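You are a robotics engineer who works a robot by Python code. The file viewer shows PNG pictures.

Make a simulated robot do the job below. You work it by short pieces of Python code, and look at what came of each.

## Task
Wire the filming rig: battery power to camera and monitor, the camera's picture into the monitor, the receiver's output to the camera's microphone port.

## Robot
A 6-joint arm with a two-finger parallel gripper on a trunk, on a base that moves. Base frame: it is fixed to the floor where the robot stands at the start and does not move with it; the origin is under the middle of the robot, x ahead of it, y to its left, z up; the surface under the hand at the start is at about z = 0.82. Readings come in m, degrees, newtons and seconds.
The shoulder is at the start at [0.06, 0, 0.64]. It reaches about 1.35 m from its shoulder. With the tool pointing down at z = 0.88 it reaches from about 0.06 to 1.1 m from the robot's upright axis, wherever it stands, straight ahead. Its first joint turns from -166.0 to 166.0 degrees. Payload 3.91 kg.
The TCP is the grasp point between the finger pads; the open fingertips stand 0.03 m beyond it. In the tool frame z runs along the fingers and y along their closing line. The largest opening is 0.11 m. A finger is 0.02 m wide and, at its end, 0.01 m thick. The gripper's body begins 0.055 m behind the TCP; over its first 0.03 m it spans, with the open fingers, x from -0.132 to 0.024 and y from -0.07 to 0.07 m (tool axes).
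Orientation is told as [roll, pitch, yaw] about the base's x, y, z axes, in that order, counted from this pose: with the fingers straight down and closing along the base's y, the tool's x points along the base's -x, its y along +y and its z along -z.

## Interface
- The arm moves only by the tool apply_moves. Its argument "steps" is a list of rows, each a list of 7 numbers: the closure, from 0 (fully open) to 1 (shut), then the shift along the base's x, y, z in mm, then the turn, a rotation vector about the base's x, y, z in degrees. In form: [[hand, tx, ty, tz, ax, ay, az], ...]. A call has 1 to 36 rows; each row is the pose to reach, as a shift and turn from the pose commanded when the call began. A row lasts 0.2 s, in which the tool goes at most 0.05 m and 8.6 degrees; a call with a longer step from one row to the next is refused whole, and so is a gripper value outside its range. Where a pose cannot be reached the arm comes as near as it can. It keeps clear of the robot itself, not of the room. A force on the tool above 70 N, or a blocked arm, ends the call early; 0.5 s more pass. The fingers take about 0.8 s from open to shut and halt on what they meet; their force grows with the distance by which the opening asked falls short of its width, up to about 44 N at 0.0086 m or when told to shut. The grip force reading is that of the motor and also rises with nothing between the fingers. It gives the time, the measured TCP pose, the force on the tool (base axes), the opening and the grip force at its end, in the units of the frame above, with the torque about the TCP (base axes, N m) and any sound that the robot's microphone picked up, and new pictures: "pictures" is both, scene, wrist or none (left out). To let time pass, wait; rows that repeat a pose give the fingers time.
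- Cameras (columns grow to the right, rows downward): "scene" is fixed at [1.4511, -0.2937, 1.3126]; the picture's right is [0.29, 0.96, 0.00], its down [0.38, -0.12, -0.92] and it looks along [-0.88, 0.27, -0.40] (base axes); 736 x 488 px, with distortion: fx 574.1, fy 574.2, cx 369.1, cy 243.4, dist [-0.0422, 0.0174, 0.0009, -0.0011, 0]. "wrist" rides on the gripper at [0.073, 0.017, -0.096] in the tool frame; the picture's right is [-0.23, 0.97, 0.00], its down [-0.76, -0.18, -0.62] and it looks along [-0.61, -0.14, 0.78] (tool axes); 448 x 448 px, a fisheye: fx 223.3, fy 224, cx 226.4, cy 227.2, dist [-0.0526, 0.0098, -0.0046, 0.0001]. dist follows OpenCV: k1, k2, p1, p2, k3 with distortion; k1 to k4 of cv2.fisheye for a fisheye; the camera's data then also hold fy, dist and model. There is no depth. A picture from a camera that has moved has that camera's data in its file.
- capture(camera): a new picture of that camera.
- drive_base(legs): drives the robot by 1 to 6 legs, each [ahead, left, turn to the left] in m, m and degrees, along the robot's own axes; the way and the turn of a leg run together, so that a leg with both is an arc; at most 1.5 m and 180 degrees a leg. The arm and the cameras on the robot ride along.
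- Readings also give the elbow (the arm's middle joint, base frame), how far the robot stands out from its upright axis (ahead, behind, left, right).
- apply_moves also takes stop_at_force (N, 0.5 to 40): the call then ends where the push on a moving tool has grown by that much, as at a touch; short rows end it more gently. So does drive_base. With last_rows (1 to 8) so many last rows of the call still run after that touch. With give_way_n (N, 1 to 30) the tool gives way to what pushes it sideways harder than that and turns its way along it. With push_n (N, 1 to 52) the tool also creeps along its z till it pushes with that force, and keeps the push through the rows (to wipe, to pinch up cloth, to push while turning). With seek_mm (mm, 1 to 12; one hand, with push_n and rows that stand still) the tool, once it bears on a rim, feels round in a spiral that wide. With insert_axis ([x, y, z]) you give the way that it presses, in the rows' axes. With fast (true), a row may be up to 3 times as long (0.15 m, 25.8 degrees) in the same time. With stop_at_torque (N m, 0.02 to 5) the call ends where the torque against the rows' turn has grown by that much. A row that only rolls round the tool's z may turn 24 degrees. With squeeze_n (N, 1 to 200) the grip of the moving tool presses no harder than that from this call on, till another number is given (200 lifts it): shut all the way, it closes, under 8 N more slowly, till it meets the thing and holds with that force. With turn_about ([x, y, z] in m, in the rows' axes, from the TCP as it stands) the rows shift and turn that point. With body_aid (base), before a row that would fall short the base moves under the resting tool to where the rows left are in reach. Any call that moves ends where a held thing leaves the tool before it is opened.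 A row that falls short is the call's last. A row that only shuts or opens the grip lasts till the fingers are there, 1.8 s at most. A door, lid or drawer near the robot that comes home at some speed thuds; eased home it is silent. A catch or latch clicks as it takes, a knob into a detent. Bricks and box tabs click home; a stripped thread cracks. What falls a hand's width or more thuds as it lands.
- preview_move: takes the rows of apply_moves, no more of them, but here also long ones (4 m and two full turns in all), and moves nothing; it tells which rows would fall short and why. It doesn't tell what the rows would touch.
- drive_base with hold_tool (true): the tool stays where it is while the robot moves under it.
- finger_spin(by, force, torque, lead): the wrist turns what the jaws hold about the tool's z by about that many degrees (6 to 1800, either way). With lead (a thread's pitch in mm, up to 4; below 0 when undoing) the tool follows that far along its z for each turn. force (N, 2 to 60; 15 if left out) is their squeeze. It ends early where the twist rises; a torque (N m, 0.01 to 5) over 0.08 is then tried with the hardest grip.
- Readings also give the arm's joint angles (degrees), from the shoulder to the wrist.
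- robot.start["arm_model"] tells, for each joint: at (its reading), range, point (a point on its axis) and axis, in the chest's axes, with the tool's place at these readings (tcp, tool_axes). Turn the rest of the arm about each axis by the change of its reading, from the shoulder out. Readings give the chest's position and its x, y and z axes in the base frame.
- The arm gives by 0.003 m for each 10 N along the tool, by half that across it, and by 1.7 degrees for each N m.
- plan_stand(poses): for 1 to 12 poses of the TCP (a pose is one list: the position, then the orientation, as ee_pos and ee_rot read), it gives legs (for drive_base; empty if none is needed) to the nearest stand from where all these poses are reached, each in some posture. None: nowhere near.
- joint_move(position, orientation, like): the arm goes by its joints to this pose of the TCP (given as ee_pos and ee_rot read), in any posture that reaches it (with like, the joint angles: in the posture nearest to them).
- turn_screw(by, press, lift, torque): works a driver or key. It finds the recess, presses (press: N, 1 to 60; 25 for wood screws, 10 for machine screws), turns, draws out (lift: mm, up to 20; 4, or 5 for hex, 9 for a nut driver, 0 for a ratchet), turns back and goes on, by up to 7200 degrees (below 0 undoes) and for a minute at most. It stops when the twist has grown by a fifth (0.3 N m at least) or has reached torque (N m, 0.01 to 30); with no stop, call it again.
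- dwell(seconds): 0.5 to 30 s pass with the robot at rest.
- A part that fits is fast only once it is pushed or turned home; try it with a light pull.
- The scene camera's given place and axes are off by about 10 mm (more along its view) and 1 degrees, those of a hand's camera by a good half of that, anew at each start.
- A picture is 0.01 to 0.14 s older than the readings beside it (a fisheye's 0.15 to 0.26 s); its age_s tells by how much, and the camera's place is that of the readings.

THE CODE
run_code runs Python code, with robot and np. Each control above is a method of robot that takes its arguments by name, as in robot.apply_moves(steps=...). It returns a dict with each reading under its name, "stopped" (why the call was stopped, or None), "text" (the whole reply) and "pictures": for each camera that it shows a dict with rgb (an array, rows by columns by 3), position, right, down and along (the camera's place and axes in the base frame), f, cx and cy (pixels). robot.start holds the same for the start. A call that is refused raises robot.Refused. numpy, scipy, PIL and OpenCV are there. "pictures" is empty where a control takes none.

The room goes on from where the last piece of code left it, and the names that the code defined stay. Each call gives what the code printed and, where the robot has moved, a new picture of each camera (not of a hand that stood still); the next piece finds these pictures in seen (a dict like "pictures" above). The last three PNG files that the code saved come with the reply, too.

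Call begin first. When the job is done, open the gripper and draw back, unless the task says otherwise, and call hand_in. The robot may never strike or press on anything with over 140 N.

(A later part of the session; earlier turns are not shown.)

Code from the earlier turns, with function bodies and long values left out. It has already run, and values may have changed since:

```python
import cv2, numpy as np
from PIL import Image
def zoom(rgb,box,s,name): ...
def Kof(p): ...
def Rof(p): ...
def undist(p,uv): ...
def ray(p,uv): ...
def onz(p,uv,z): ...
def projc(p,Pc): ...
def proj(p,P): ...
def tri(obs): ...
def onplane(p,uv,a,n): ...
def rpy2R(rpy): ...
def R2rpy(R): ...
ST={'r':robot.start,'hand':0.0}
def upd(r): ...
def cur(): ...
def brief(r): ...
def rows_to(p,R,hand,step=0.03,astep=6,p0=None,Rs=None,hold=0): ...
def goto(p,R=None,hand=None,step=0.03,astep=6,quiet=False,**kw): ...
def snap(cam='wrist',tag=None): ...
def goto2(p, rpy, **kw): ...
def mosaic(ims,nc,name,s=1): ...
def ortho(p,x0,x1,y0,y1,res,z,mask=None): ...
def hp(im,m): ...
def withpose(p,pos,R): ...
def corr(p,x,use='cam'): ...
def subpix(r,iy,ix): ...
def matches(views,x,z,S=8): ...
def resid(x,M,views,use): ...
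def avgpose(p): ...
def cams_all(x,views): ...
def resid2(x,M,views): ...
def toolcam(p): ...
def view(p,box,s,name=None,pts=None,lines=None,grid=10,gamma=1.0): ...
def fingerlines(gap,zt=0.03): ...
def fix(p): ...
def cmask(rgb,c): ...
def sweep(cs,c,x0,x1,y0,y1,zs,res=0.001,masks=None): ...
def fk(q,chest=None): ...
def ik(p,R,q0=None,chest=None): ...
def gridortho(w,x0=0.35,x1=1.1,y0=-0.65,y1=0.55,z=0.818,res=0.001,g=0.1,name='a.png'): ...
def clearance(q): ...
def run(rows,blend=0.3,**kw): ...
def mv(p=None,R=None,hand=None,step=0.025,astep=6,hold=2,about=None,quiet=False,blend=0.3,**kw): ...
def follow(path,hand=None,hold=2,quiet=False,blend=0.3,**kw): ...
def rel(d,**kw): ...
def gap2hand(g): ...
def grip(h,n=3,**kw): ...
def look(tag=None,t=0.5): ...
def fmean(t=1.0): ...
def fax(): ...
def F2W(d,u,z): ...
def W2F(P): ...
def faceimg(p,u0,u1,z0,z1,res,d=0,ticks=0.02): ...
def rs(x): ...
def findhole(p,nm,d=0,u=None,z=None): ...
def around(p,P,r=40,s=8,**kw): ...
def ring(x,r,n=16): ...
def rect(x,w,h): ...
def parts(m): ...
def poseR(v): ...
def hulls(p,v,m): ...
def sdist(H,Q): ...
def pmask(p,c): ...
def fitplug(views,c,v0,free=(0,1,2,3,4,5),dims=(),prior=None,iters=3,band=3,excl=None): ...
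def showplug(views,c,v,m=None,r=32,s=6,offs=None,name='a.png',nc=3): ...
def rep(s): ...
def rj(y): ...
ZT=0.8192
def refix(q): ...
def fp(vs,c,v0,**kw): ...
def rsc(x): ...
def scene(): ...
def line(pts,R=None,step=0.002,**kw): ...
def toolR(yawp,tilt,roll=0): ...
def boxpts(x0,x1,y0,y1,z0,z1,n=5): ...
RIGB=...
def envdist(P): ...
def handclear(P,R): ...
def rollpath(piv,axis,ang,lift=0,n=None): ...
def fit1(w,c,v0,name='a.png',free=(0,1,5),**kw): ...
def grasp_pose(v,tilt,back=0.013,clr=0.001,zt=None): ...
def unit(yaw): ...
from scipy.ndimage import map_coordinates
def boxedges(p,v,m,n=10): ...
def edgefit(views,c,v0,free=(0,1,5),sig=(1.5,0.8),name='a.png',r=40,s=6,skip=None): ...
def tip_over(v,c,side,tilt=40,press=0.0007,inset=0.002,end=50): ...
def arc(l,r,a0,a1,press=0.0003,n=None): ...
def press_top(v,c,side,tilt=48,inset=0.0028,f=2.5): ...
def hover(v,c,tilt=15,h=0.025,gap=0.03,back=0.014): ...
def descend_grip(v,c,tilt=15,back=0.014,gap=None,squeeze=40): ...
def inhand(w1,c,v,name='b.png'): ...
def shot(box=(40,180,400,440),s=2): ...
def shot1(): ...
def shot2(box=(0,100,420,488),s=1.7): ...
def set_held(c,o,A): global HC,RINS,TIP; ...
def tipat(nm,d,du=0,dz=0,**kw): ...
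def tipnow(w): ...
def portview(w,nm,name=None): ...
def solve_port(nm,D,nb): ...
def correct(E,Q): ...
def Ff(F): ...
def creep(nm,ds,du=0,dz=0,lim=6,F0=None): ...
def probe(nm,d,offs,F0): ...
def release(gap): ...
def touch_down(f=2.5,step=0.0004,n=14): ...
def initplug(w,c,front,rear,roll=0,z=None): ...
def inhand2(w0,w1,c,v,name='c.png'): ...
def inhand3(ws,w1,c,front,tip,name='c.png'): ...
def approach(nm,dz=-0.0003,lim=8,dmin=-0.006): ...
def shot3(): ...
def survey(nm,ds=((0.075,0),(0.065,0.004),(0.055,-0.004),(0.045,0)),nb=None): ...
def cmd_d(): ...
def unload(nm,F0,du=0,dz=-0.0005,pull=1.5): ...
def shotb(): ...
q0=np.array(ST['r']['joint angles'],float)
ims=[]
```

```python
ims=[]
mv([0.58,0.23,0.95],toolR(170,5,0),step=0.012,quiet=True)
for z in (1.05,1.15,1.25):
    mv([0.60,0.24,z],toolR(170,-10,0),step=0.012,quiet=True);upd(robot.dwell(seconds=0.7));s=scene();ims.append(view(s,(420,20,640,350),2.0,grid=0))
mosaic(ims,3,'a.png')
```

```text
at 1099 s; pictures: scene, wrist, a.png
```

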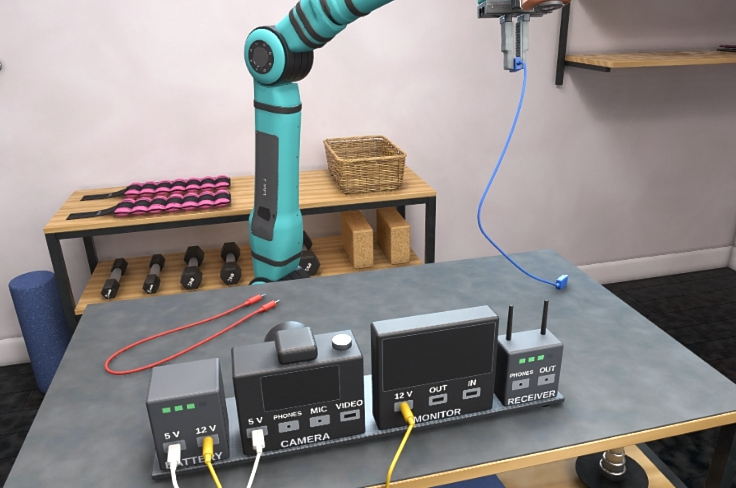

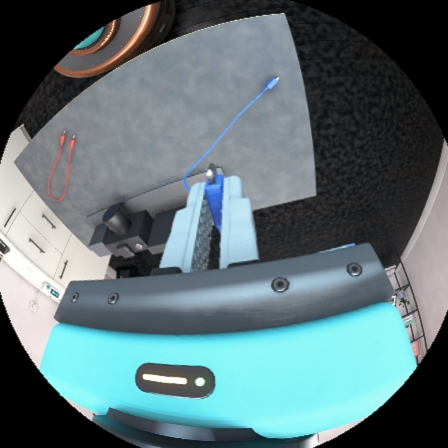

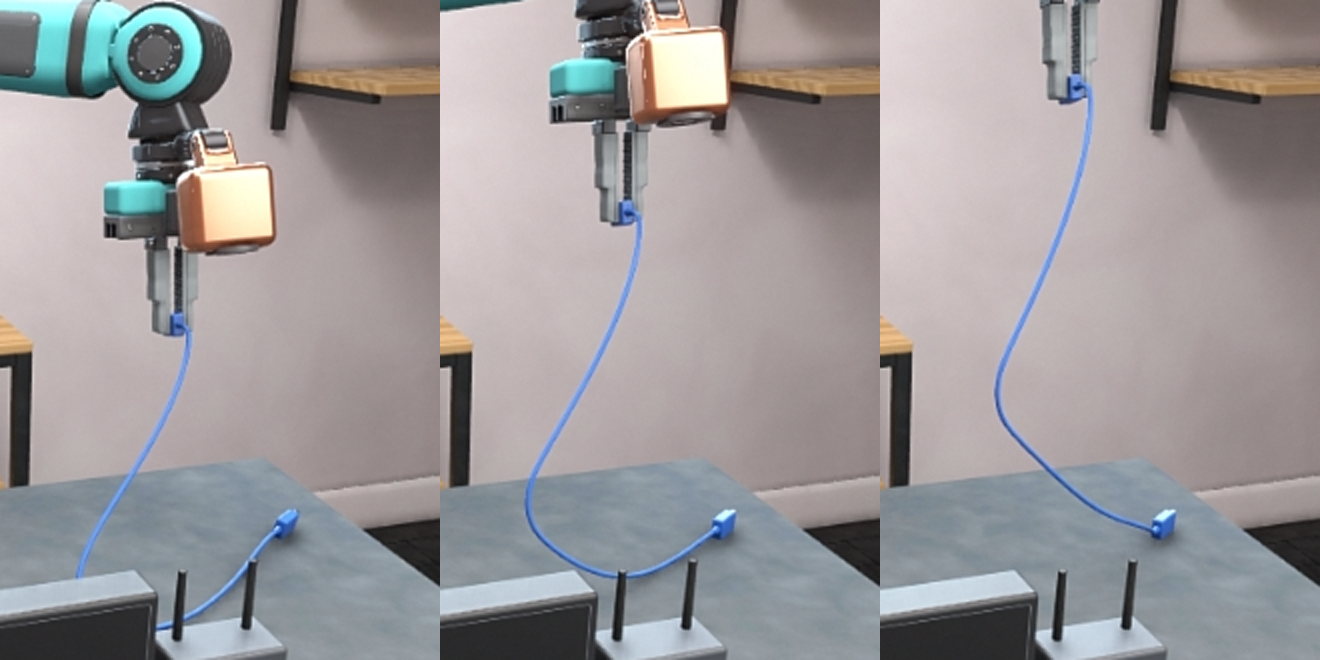

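```python
s0=robot.start['pictures']['scene'];Image.fromarray(cv2.resize(s0['rgb'],None,fx=1.8,fy=1.8,interpolation=cv2.INTER_CUBIC)).save('a.png')
w=look();s=scene()
mosaic([view(w,(245,55,305,115),8),view(s,(535,255,595,315),8)],2,'b.png');print(RIGB)
w0s=robot.start['pictures'].get('wrist'); Image.fromarray(cv2.resize(w0s['rgb'],None,fx=2,fy=2,interpolation=cv2.INTER_CUBIC)).save('c.png')
```

```text
[(-0.065, 0, -0.271, -0.191, 0.931), (-0.055, 0, -0.177, -0.027, 0.946), (-0.05, 0, -0.126, -0.079, 0.968), (-0.035, 0, -0.066, -0.036, 0.956), (-0.125, -0.05, -0.137, -0.068, 0.935), (-0.032, 0, -0.011, 0.142, 0.971), (-0.045, 0, 0.157, 0.237, 0.916), (-0.034, -0.02, 0.163, 0.175, 0.972), (-0.034, -0.02, 0.212, 0.224, 0.972), (-0.125, 0.006, -0.283, 0.25, 0.834), (-0.49, 0.072, -0.447, 0.505, 0.8192)]
at 1100 s; pictures: scene, wrist, a.png, b.png, c.png
```

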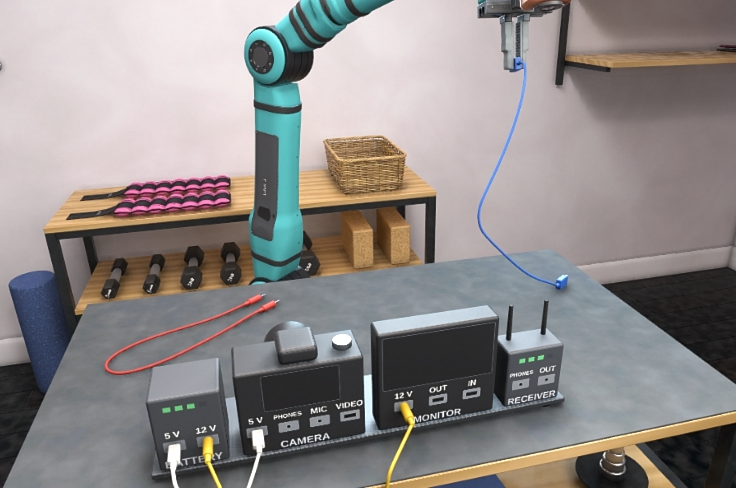

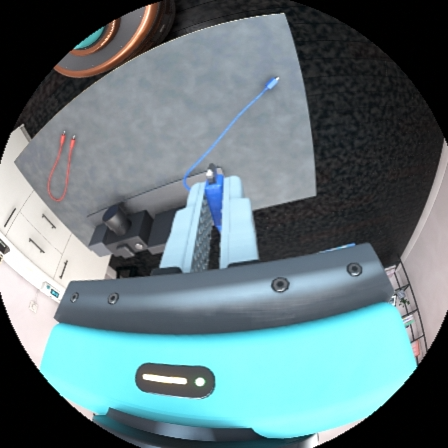

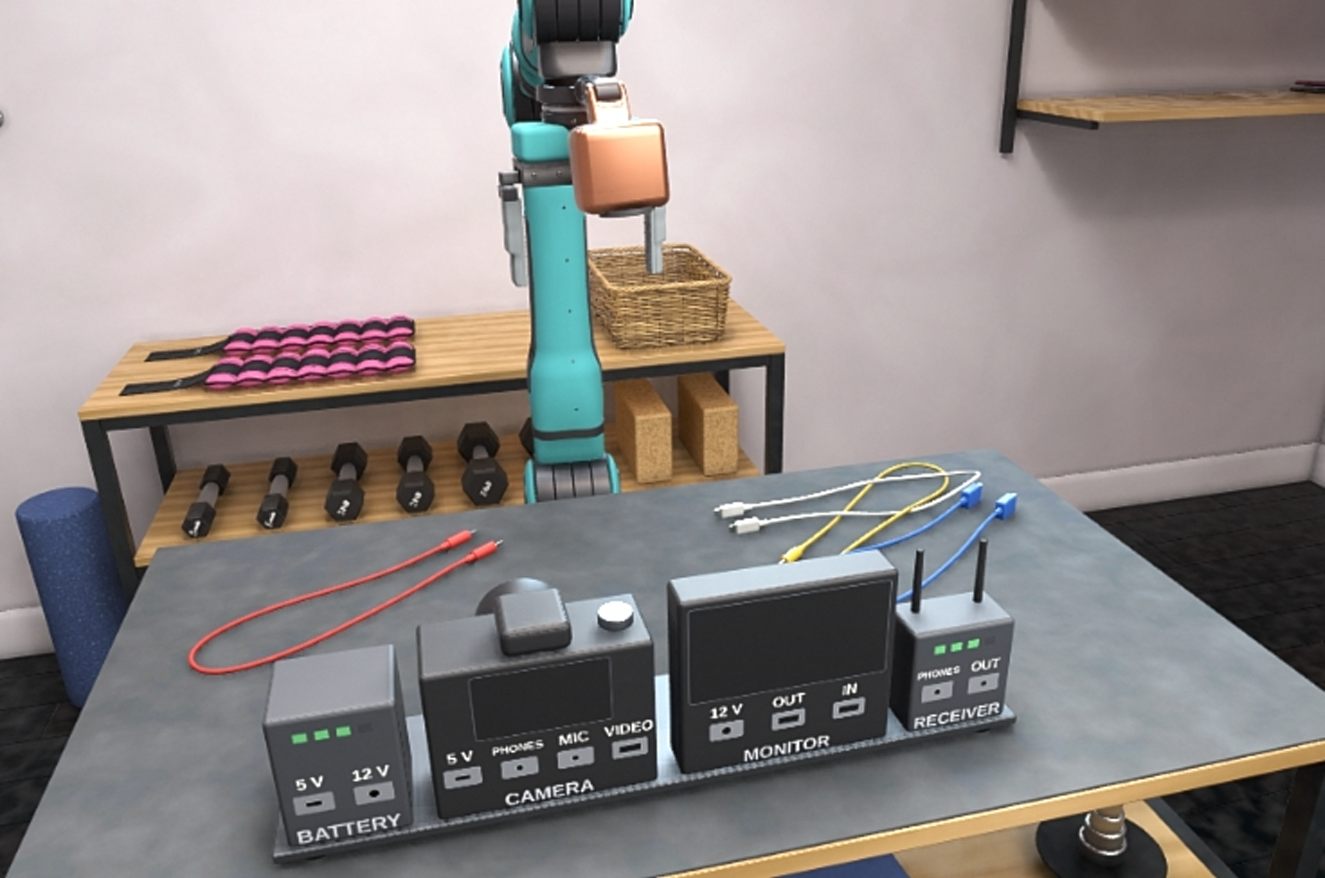

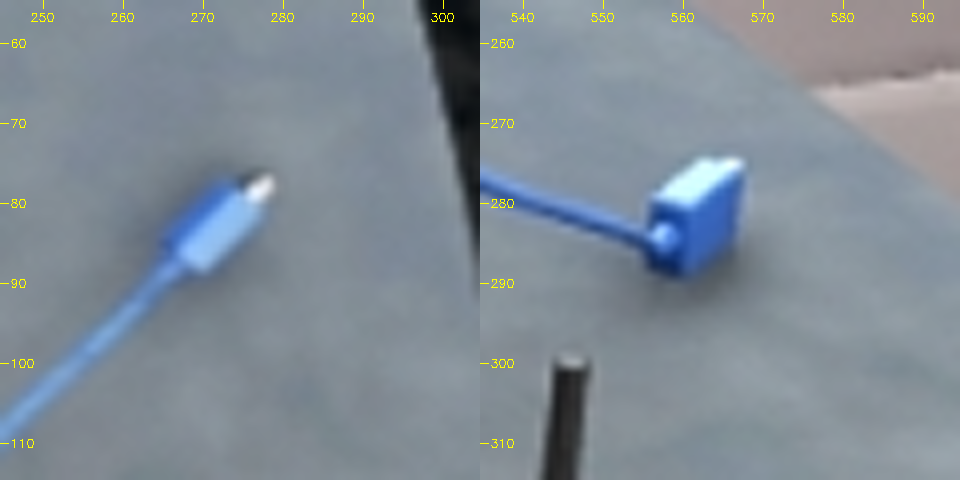

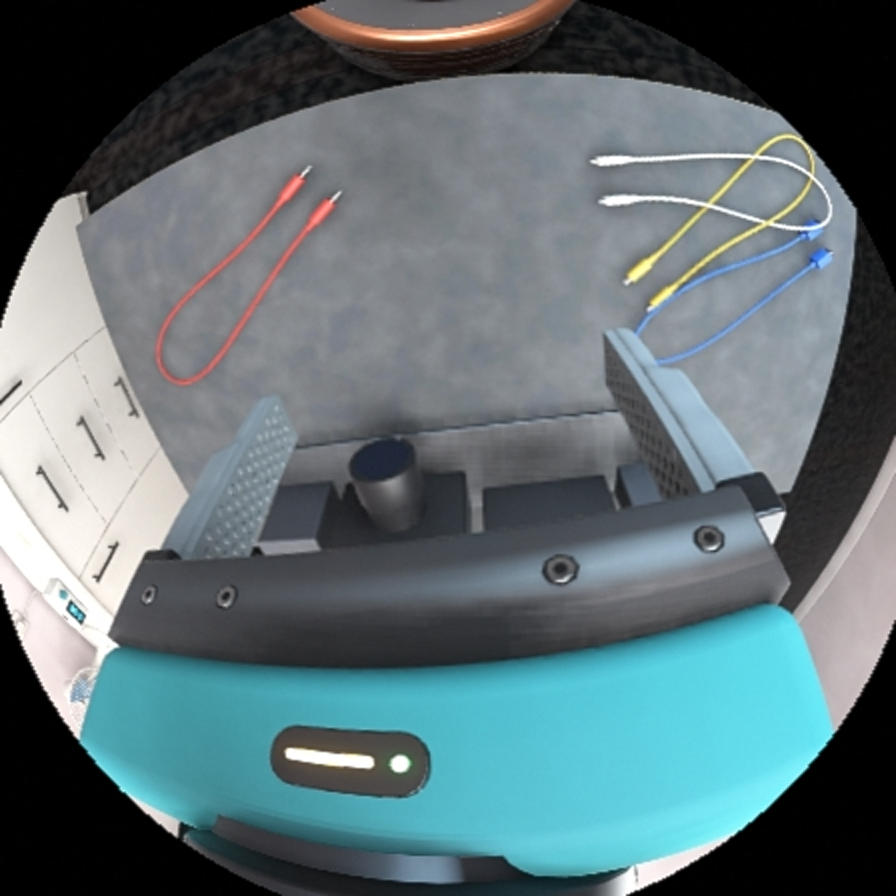

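```python
q0=np.array(ST['r']['joint angles'],float);print(q0)
for P,y,t,r in [((0.62,0.28,1.36),170,-20,0),((0.55,0.1,1.36),170,-20,0),((0.55,0.1,1.36),130,-15,-15),((0.55,0.1,1.36),90,0,-20),((0.7,0.1,1.25),90,0,-15),((0.85,0.1,1.1),90,0,-5),((0.95,0.1,1.03),90,0,0),((0.97,0.3,0.9),80,0,10),((0.97,0.33,0.86),80,0,20),((0.97,0.33,0.86),80,0,30),((0.97,0.33,0.86),70,15,0)]:
    R=toolR(y,t,r);q,e=ik(np.array(P),R,q0);q0=q;print(P,y,t,r,np.round(q),round(e,1),round(clearance(q),3),round(handclear(np.array(P),R),3))
print(F2W(-0.027,0.1935,0.95),F2W(0.072,0.4,0.82),F2W(0.072,0.505,0.82))
```

```text
[-44.2   0.8   0.   70.1  -7.6 102.4  48.2]
(0.62, 0.28, 1.36) 170 -20 0 [-48.  10.   0.  47. -17. 110.  47.] 0.0 0.266 0.53
(0.55, 0.1, 1.36) 170 -20 0 [-37.  -8.   0.  67. -14. 105.  38.] 0.0 0.308 0.543
(0.55, 0.1, 1.36) 130 -15 -15 [-37.  -9.   0.  68. -13. 104.  80.] 0.0 0.309 0.552
(0.55, 0.1, 1.36) 90 0 -20 [-36.  -9.   0.  68. -11. 103. 118.] 0.0 0.309 0.555
(0.7, 0.1, 1.25) 90 0 -15 [-27.   0.   0.  72.  -6.  94. 112.] 0.0 0.286 0.38
(0.85, 0.1, 1.1) 90 0 -5 [-21.  14.   0.  70.  -1.  91. 107.] 0.0 0.234 0.187
(0.95, 0.1, 1.03) 90 0 0 [-19.  26.   0.  61.   0.  94. 105.] 0.0 0.177 0.113
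(0.97, 0.3, 0.9) 80 0 10 [-29.  39.   0.  52.   6.  97. 126.] 0.0 0.116 0.049
(0.97, 0.33, 0.86) 80 0 20 [-29.  45.   0.  47.  12. 104. 127.] 0.0 0.083 0.063
(0.97, 0.33, 0.86) 80 0 30 [-28.  49.   0.  41.  18. 114. 129.] 0.0 0.055 0.061
(0.97, 0.33, 0.86) 70 15 0 [-30.  33.   0.  68.  11.  69. 133.] 0.0 0.153 0.038
[0.9113 0.0949 0.95  ] [1.0239 0.2943 0.82  ] [1.0309 0.3991 0.82  ]
at 1100 s; pictures: none, as the robot has not moved
```

```python
def shots(box=(300,0,700,440),s=1.1):
    upd(robot.dwell(seconds=0.7));return view(scene(),box,s,grid=0)
ims=[]
mv([0.60,0.24,1.35],toolR(170,-20,0),step=0.012,quiet=True);ims.append(shots())
mv([0.55,0.10,1.36],toolR(130,-15,-15),step=0.01,quiet=True);ims.append(shots())
mv([0.53,0.0,1.36],toolR(100,-3,-20),step=0.01);ims.append(shots())
mosaic(ims,3,'a.png')
```

```text
t 1110.5 pos [0.5295, -0.0019, 1.359] rot [19.8, -2.8, -81.0] F [0.8, 0.0, 1.0] gap 0.0097 27.1 q [-23.2, -14.4, 0.0, 72.6, -6.3, 102.4, 97.4]
at 1111 s; pictures: scene, wrist, a.png
```

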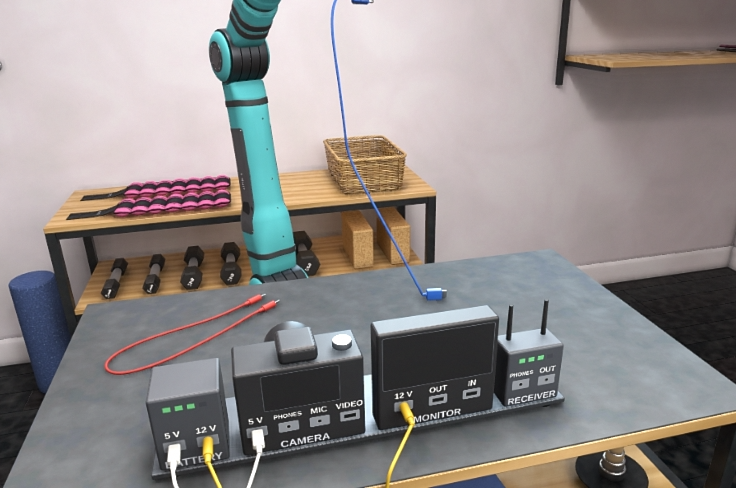

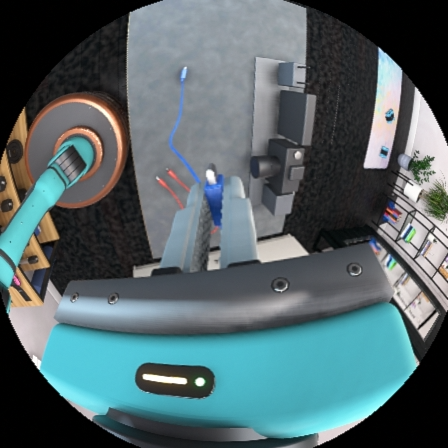

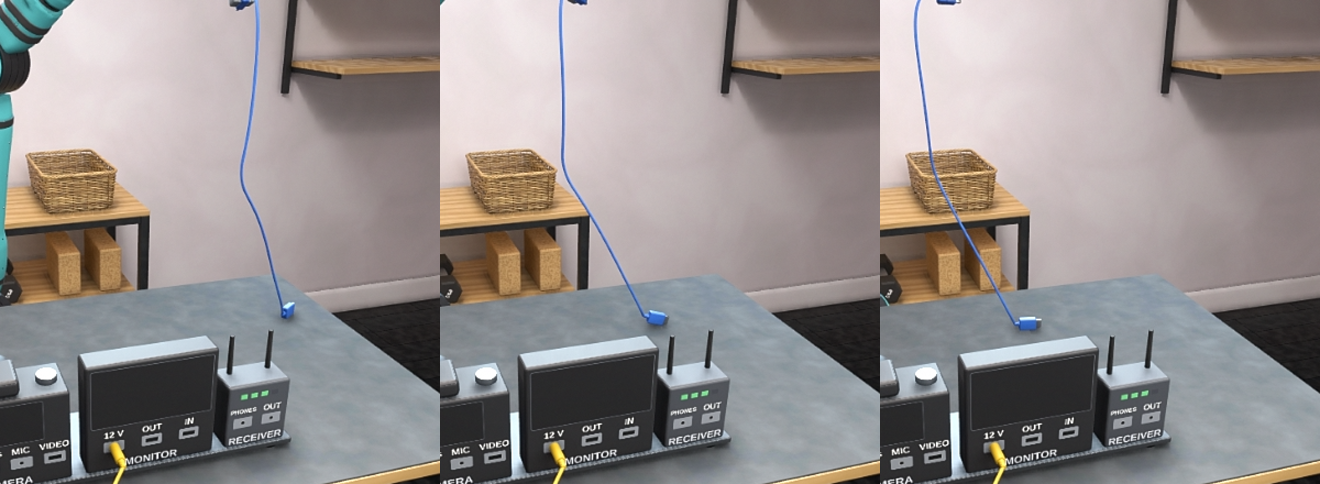

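```python
w=look();print(onz(w,[(184,72)],ZT+0.01))
ims=[]
mv([0.72,0.12,1.27],toolR(90,0,-15),step=0.01,quiet=True);ims.append(shots())
mv([0.86,0.13,1.18],toolR(90,0,-8),step=0.01,quiet=True);ims.append(shots())
mv([0.96,0.13,1.12],toolR(90,0,-3),step=0.008);ims.append(shots())
mosaic(ims,3,'a.png')
```

```text
[0.6086 0.1093 0.8292]
t 1128.6 pos [0.9599, 0.1318, 1.1214] rot [3.2, -0.2, -89.9] F [0.5, 0.4, 0.3] gap 0.0097 26.5 q [-20.9, 28.9, 0.0, 45.3, -1.2, 102.4, 106.7]
at 1129 s; pictures: scene, wrist, a.png
```

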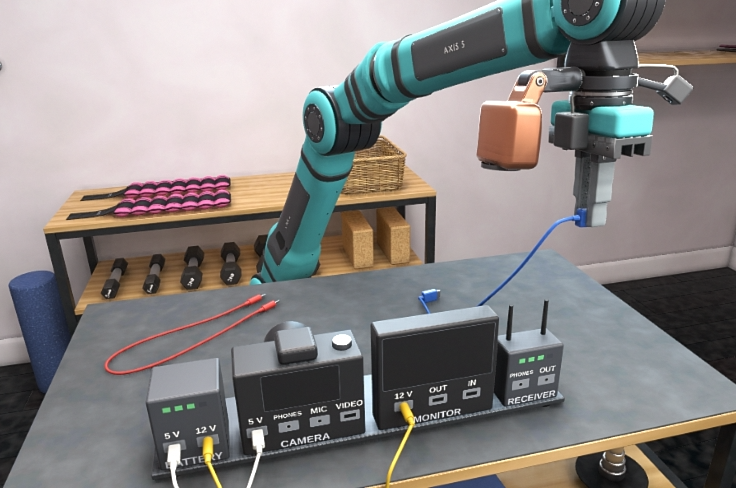

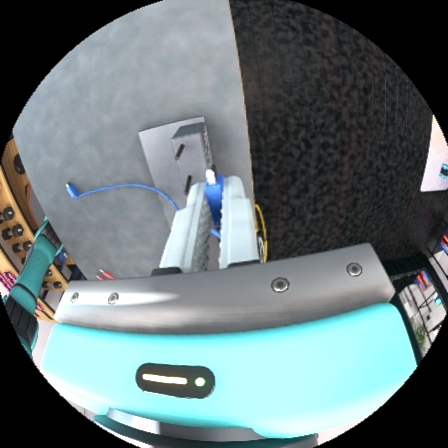

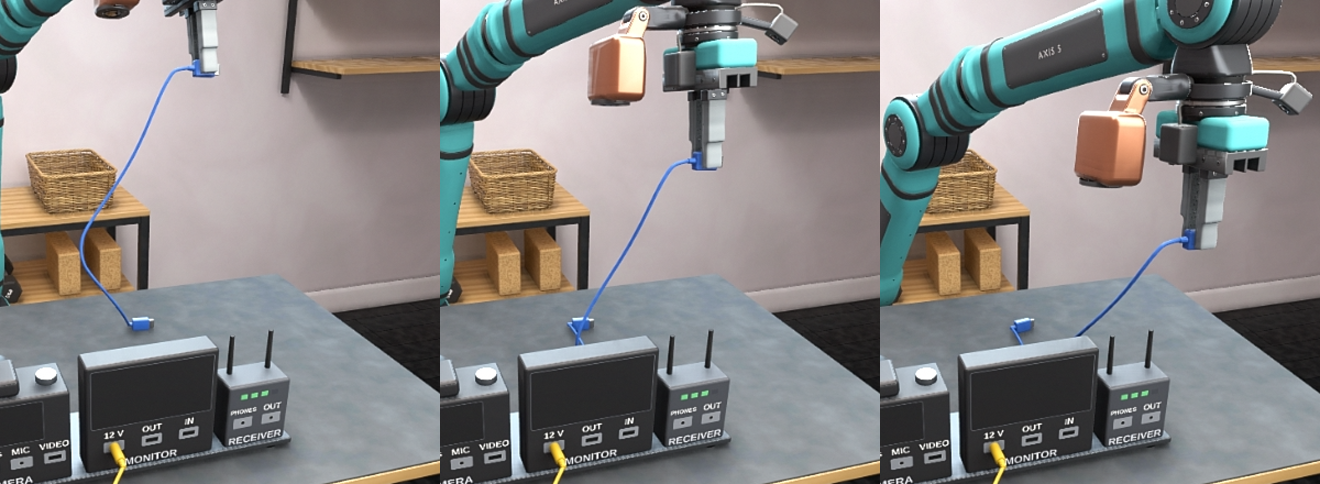

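```python
ims=[]
def sh2(box=(440,130,720,410),s=1.6):
    upd(robot.dwell(seconds=0.7));a=view(scene(),box,s,grid=0);w=fix(snap());b=view(w,(40,90,320,370),s,grid=0);return np.vstack([a,b])
mv([0.98,0.19,1.13],toolR(85,0,-3),step=0.008,quiet=True);ims.append(sh2())
mv([1.01,0.19,1.08],toolR(80,5,-3),step=0.008);ims.append(sh2())
mosaic(ims,2,'a.png')
```

```text
t 1134.1 pos [1.0083, 0.19, 1.0796] rot [3.4, 4.9, -100.0] F [-0.2, -0.3, 0.4] gap 0.0097 27.0 q [-22.6, 35.8, 0.0, 38.1, 2.8, 100.3, 119.5]
at 1135 s; pictures: scene, wrist, a.png
```

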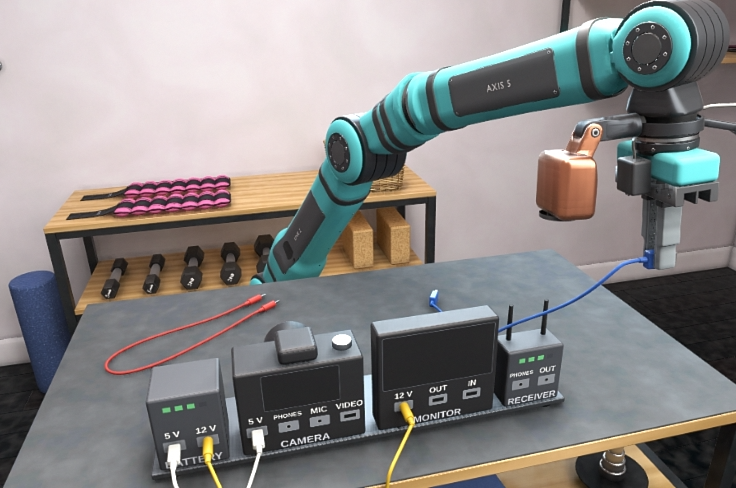

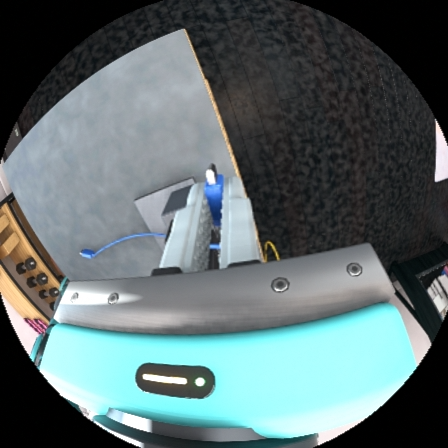

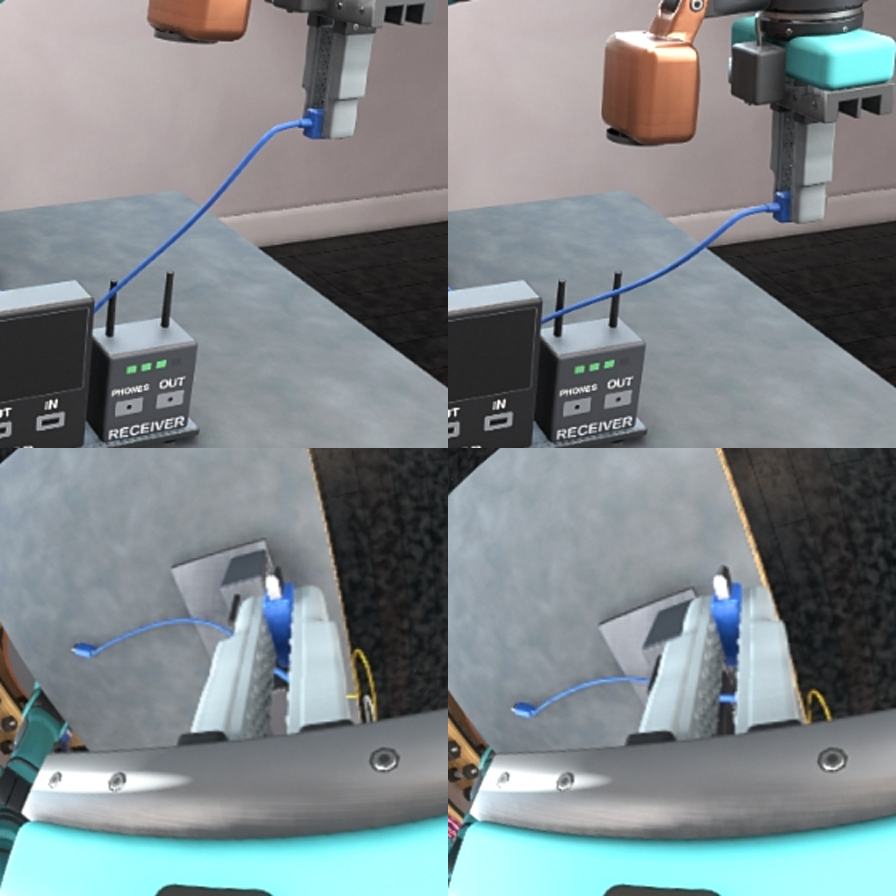

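```python
def sh2(box=(440,130,736,410),s=1.5):
    upd(robot.dwell(seconds=0.7));a=view(scene(),box,s,grid=0);w=fix(snap());b=view(w,(40,90,336,370),s,grid=0);return np.vstack([a,b])
ims=[]
mv([0.99,0.19,1.16],toolR(85,5,-8),step=0.008,quiet=True);ims.append(sh2())
mv([0.98,0.20,1.21],toolR(85,5,-10),step=0.006);ims.append(sh2())
mosaic(ims,2,'a.png')
```

```text
Traceback (most recent call last):
  File "code110", line 5, in <module>
    mv([0.98,0.20,1.21],toolR(85,5,-10),step=0.006);ims.append(sh2())
    ~~^^^^^^^^^^^^^^^^^^^^^^^^^^^^^^^^^^^^^^^^^^^^^
  File "code15", line 35, in mv
    return follow(path,hand,hold,quiet,blend,**kw)
  File "code15", line 43, in follow
    raise RuntimeError('bad pose %s %s q=%s clr=%.3f e=%.1f'%(P,R2rpy(R),q,clearance(q),e))
RuntimeError: bad pose [0.9823 0.1978 1.1989] [  9.5761   4.9538 -94.1741] q=[-24.0216  43.8609   0.       9.2881   0.6205 115.5306 115.1379] clr=0.079 e=3.8
at 1138 s; pictures: scene, wrist
```

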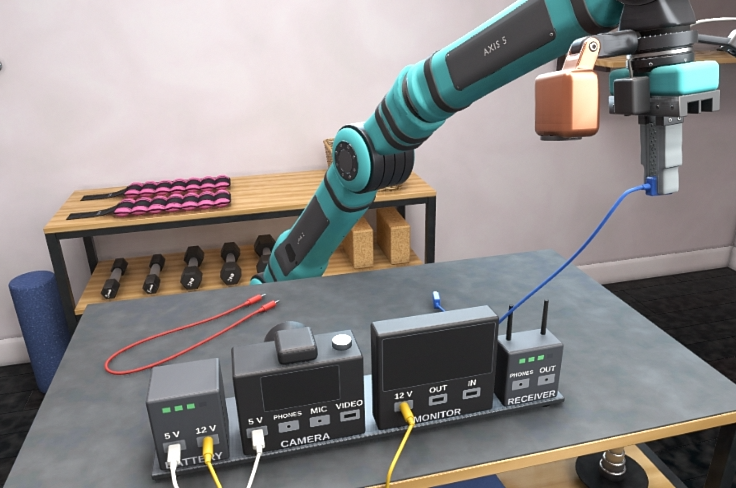

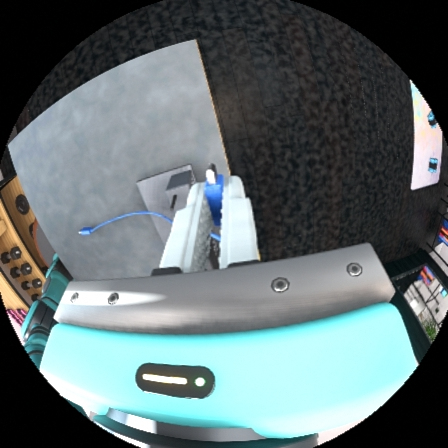

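```python
ims=[]
mv([0.985,0.19,1.18],toolR(85,5,-22),step=0.008,quiet=True)
mv([0.98,0.20,1.22],toolR(85,5,-27),step=0.006);ims.append(sh2())
mosaic(ims,1,'a.png')
```

```text
t 1141.7 pos [0.9787, 0.1994, 1.22] rot [27.1, 4.4, -92.6] F [0.0, -0.5, 0.5] gap 0.0097 27.0 q [-26.1, 28.2, 0.0, 37.6, -7.4, 87.5, 114.6]
at 1143 s; pictures: scene, wrist, a.png
```

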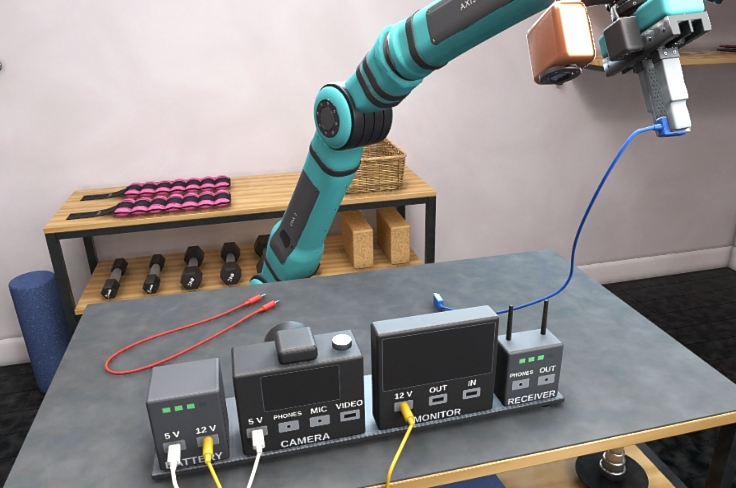

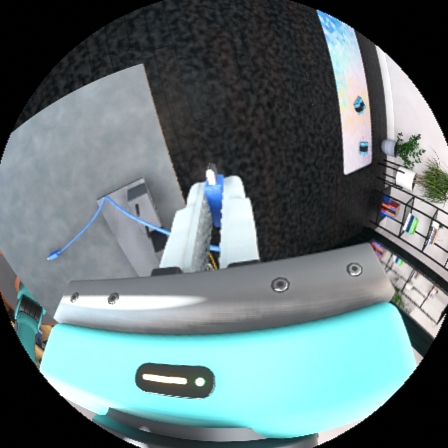

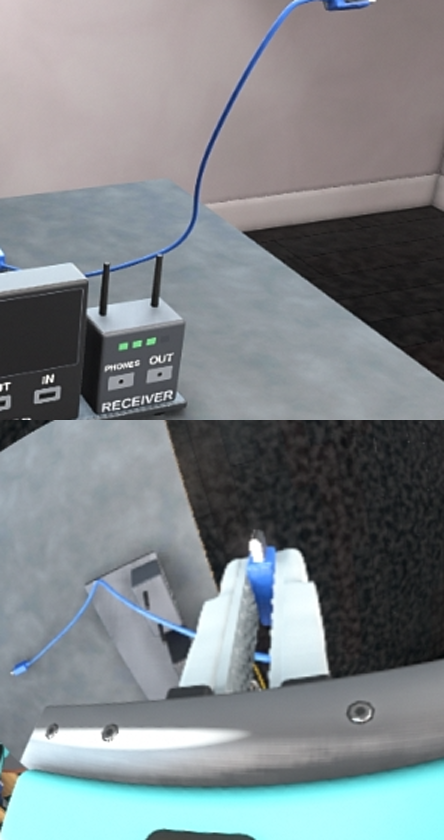

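```python
def bluemask(p):
    I=p['rgb'].astype(int);return (I[...,2]-I[...,0]>70)&(I[...,2]-I[...,1]>35)
def cable3d(w,s,maskf=bluemask,step=12):
    from scipy.ndimage import distance_transform_edt as edt
    ms=maskf(s);mw=maskf(w);D=edt(~mw);ys,xs=np.nonzero(ms);pts=[];out=[]
    for x,y in zip(xs,ys):
        if x>380 and all(abs(x-a)+abs(y-b)>step for a,b in pts):
            k=(abs(xs-x)<=2)&(abs(ys-y)<=2);pts.append((xs[k].mean(),ys[k].mean()))
    o=np.array(s['position'])
    for uv in pts:
        X=onz(s,[uv],o[2]-0.1 if uv[1]>60 else o[2]-0.01)[0];d=(X-o)/np.linalg.norm(X-o)
        if d[0]>0: d=-d
        T=np.arange(0.55,1.15,0.002);Q=o+T[:,None]*d;Q=Q[Q[:,2]>ZT-0.01];q=proj(w,Q);ok=(q>0).all(1)&(q<447).all(1)
        e=np.where(ok,map_coordinates(D,q.T[::-1],order=1),99)
        if len(e) and e.min()<1.0:
            k=e<e.min()+0.3;out.append(np.r_[uv,Q[k].mean(0),np.ptp(Q[k][:,0])])
    return np.array(out)
w=look();s=scene();print(np.round(cable3d(w,s),3))
```

```text
[]
at 1144 s; pictures: scene, wrist
```

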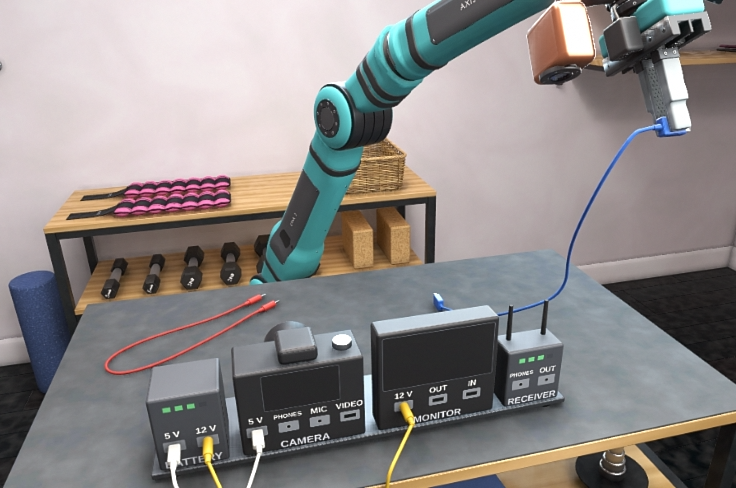

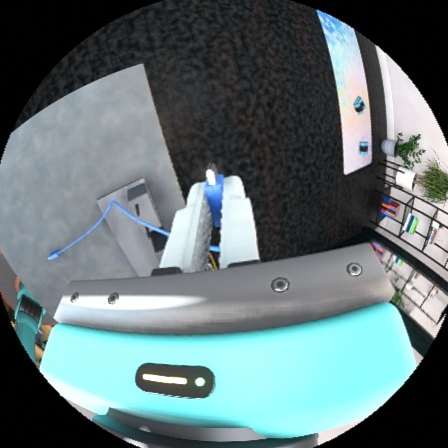

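```python
def cable3d(w,s,maskf=bluemask,step=14,x0=380):
    from scipy.ndimage import distance_transform_edt as edt
    ms=maskf(s);mw=maskf(w);D=edt(~mw);ys,xs=np.nonzero(ms);pts=[];out=[]
    for x,y in zip(xs,ys):
        if x>x0 and all(abs(x-a)+abs(y-b)>step for a,b in pts):
            k=(abs(xs-x)<=2)&(abs(ys-y)<=2);pts.append((xs[k].mean(),ys[k].mean()))
    o=np.array(s['position'])
    for uv in pts:
        d=np.atleast_2d(ray(s,[uv]))[0];d=d/np.linalg.norm(d)
        T=np.arange(0.55,1.15,0.002);Q=o+T[:,None]*d;Q=Q[Q[:,2]>ZT-0.01]
        if len(Q)<2: continue
        q=proj(w,Q);ok=(q>0).all(1)&(q<447).all(1)
        e=np.where(ok,map_coordinates(D,q.T[::-1],order=1),99)
        if len(e) and e.min()<1.5:
            k=e<e.min()+0.3;out.append(np.r_[uv,Q[k].mean(0),np.ptp(Q[k][:,0])])
    return np.array(out)
print(np.round(cable3d(w,s),3))
```

```text
[[662.417 118.167   0.983   0.192   1.206   0.001]
 [653.231 126.154   0.983   0.182   1.198   0.001]
 [667.125 127.125   0.988   0.196   1.197   0.006]
 [639.231 130.154   0.934   0.209   1.183   0.017]
 [678.231 132.154   0.996   0.204   1.193   0.004]
 [631.    135.538   0.963   0.173   1.185   0.065]
 [624.857 143.571   0.967   0.162   1.178   0.07 ]
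 [618.867 152.4     0.964   0.158   1.168   0.075]
 [613.    161.538   0.965   0.151   1.159   0.079]
 [607.923 170.231   0.968   0.143   1.15    0.085]
 [602.643 179.143   0.958   0.146   1.137   0.09 ]
 [597.818 188.      0.972   0.13    1.133   0.094]
 [592.889 196.778   0.967   0.129   1.121   0.099]
 [588.167 205.833   0.956   0.133   1.107   0.104]
 [567.    269.      0.893   0.164   0.995   0.019]
 [564.125 282.375   0.888   0.166   0.973   0.011]
 [557.571 291.571   0.884   0.16    0.958   0.014]
 [435.    298.      0.624   0.097   0.831   0.014]
 [549.286 298.      0.887   0.146   0.953   0.026]
 [538.167 302.833   0.899   0.12    0.956   0.056]
 [442.294 305.235   0.649   0.1     0.828   0.017]
 [525.083 307.083   0.955   0.063   0.99    0.168]
 [515.    310.      0.871   0.104   0.934   0.173]
 [500.    313.5     0.804   0.122   0.89    0.001]]
at 1144 s; pictures: none, as the robot has not moved
```

```python
ims=[]
mv([0.98,0.13,1.22],toolR(85,5,-27),step=0.005,quiet=True);ims.append(sh2())
mv([1.03,0.125,1.17],toolR(85,5,-27),step=0.005,quiet=True);ims.append(sh2())
w=look();s=scene();print(np.round(cable3d(w,s),3))
mosaic(ims,2,'a.png')
```

```text
[[633.    184.364   1.034   0.119   1.155   0.001]
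 [625.529 191.529   1.034   0.111   1.149   0.001]
 [636.235 195.176   1.038   0.121   1.145   0.006]
 [601.4   199.867   0.967   0.141   1.116   0.02 ]
 [652.    200.      1.047   0.133   1.142   0.001]
 [594.    206.538   0.991   0.112   1.12    0.085]
 [587.857 214.571   0.993   0.103   1.113   0.091]
 [581.867 222.4     0.995   0.096   1.106   0.097]
 [575.692 231.231   0.997   0.088   1.097   0.103]
 [569.5   240.25    0.991   0.086   1.085   0.109]
 [435.4   298.2     0.627   0.096   0.832   0.01 ]
 [442.    305.      0.65    0.099   0.83    0.021]
 [522.5   329.5     0.917   0.088   0.933   0.053]]
at 1153 s; pictures: scene, wrist, a.png
```

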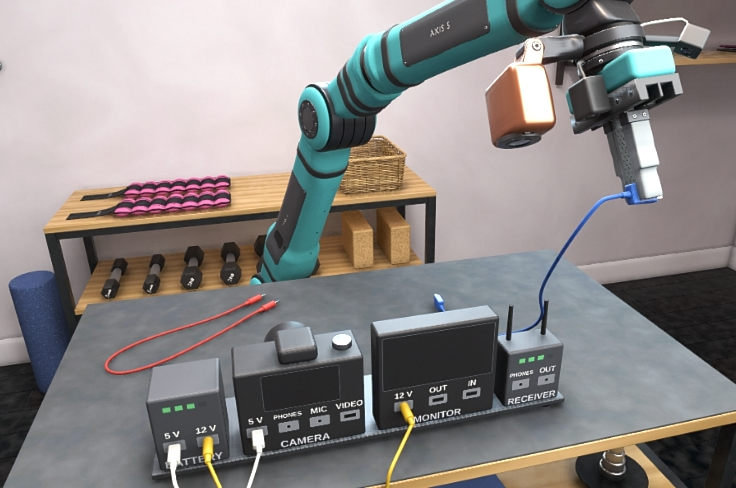

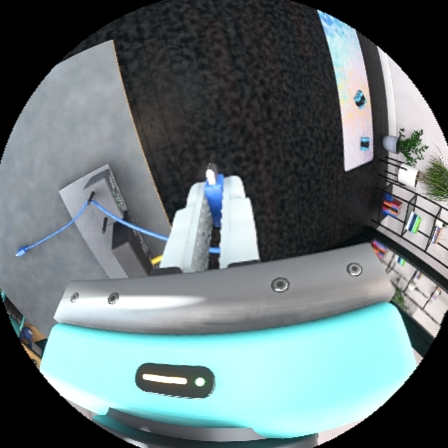

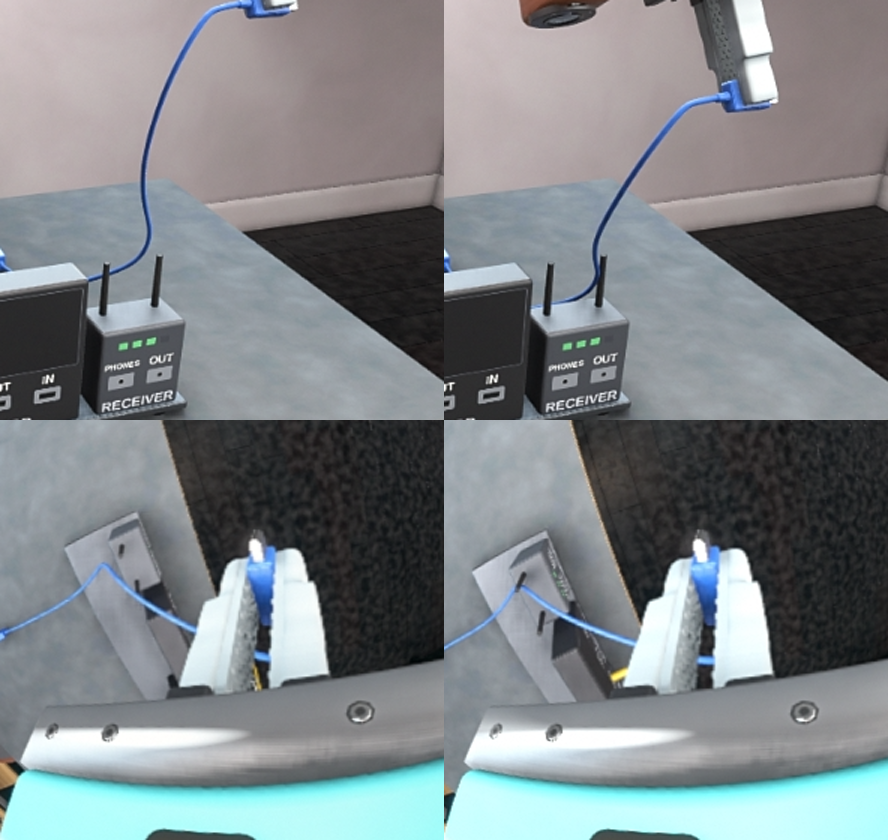

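```python
ims=[]
mv([1.06,0.11,1.09],toolR(85,5,-22),step=0.006,quiet=True);ims.append(sh2())
mv([1.08,0.13,1.01],toolR(80,5,-15),step=0.006);ims.append(sh2())
mosaic(ims,2,'a.png')
```

```text
t 1160.5 pos [1.081, 0.1312, 1.0114] rot [15.2, 5.0, -98.8] F [-0.7, -0.3, 0.4] gap 0.0097 26.8 q [-18.8, 34.5, 0.0, 48.7, -1.7, 80.5, 114.6]
at 1161 s; pictures: scene, wrist, a.png
```

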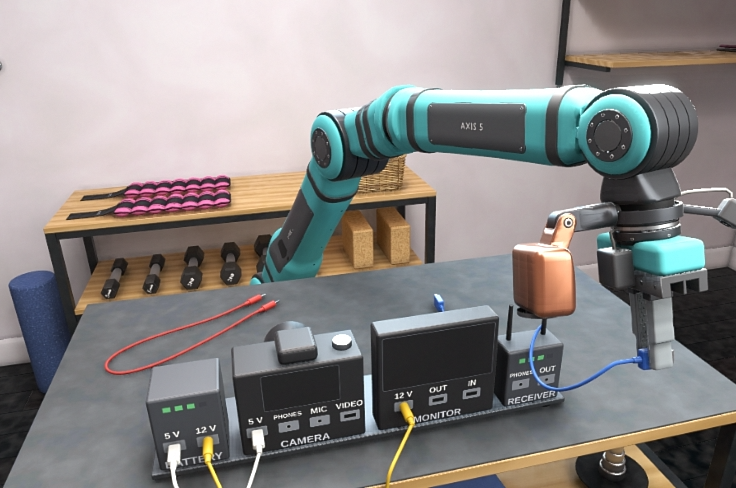

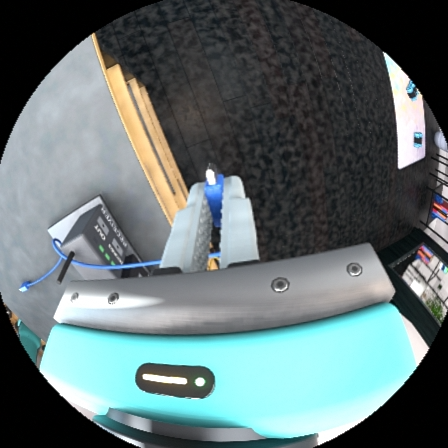

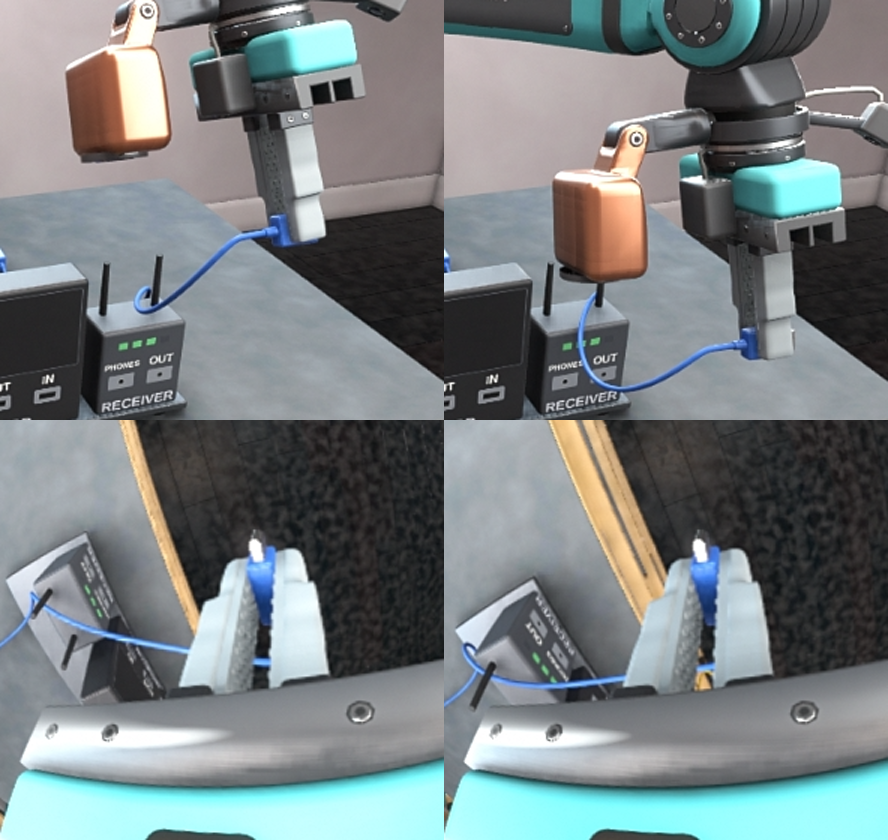

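```python
ims=[]
mv([1.05,0.25,0.98],toolR(75,8,-10),step=0.007,quiet=True,stop_at_force=4);ims.append(sh2((440,200,736,480)))
mv([0.99,0.335,0.92],toolR(70,10,0),step=0.006,stop_at_force=4);ims.append(sh2((440,200,736,480)))
mosaic(ims,2,'a.png');s=scene();view(s,(420,280,480,330),10,'b.png');
```

```text
t 1172.9 pos [0.9904, 0.3333, 0.92] rot [-0.3, 9.8, -110.3] F [-0.9, -0.3, 0.7] gap 0.0097 26.9 q [-30.2, 35.9, 0.0, 55.2, 6.9, 81.7, 136.1]
at 1174 s; pictures: scene, wrist, a.png, b.png
```

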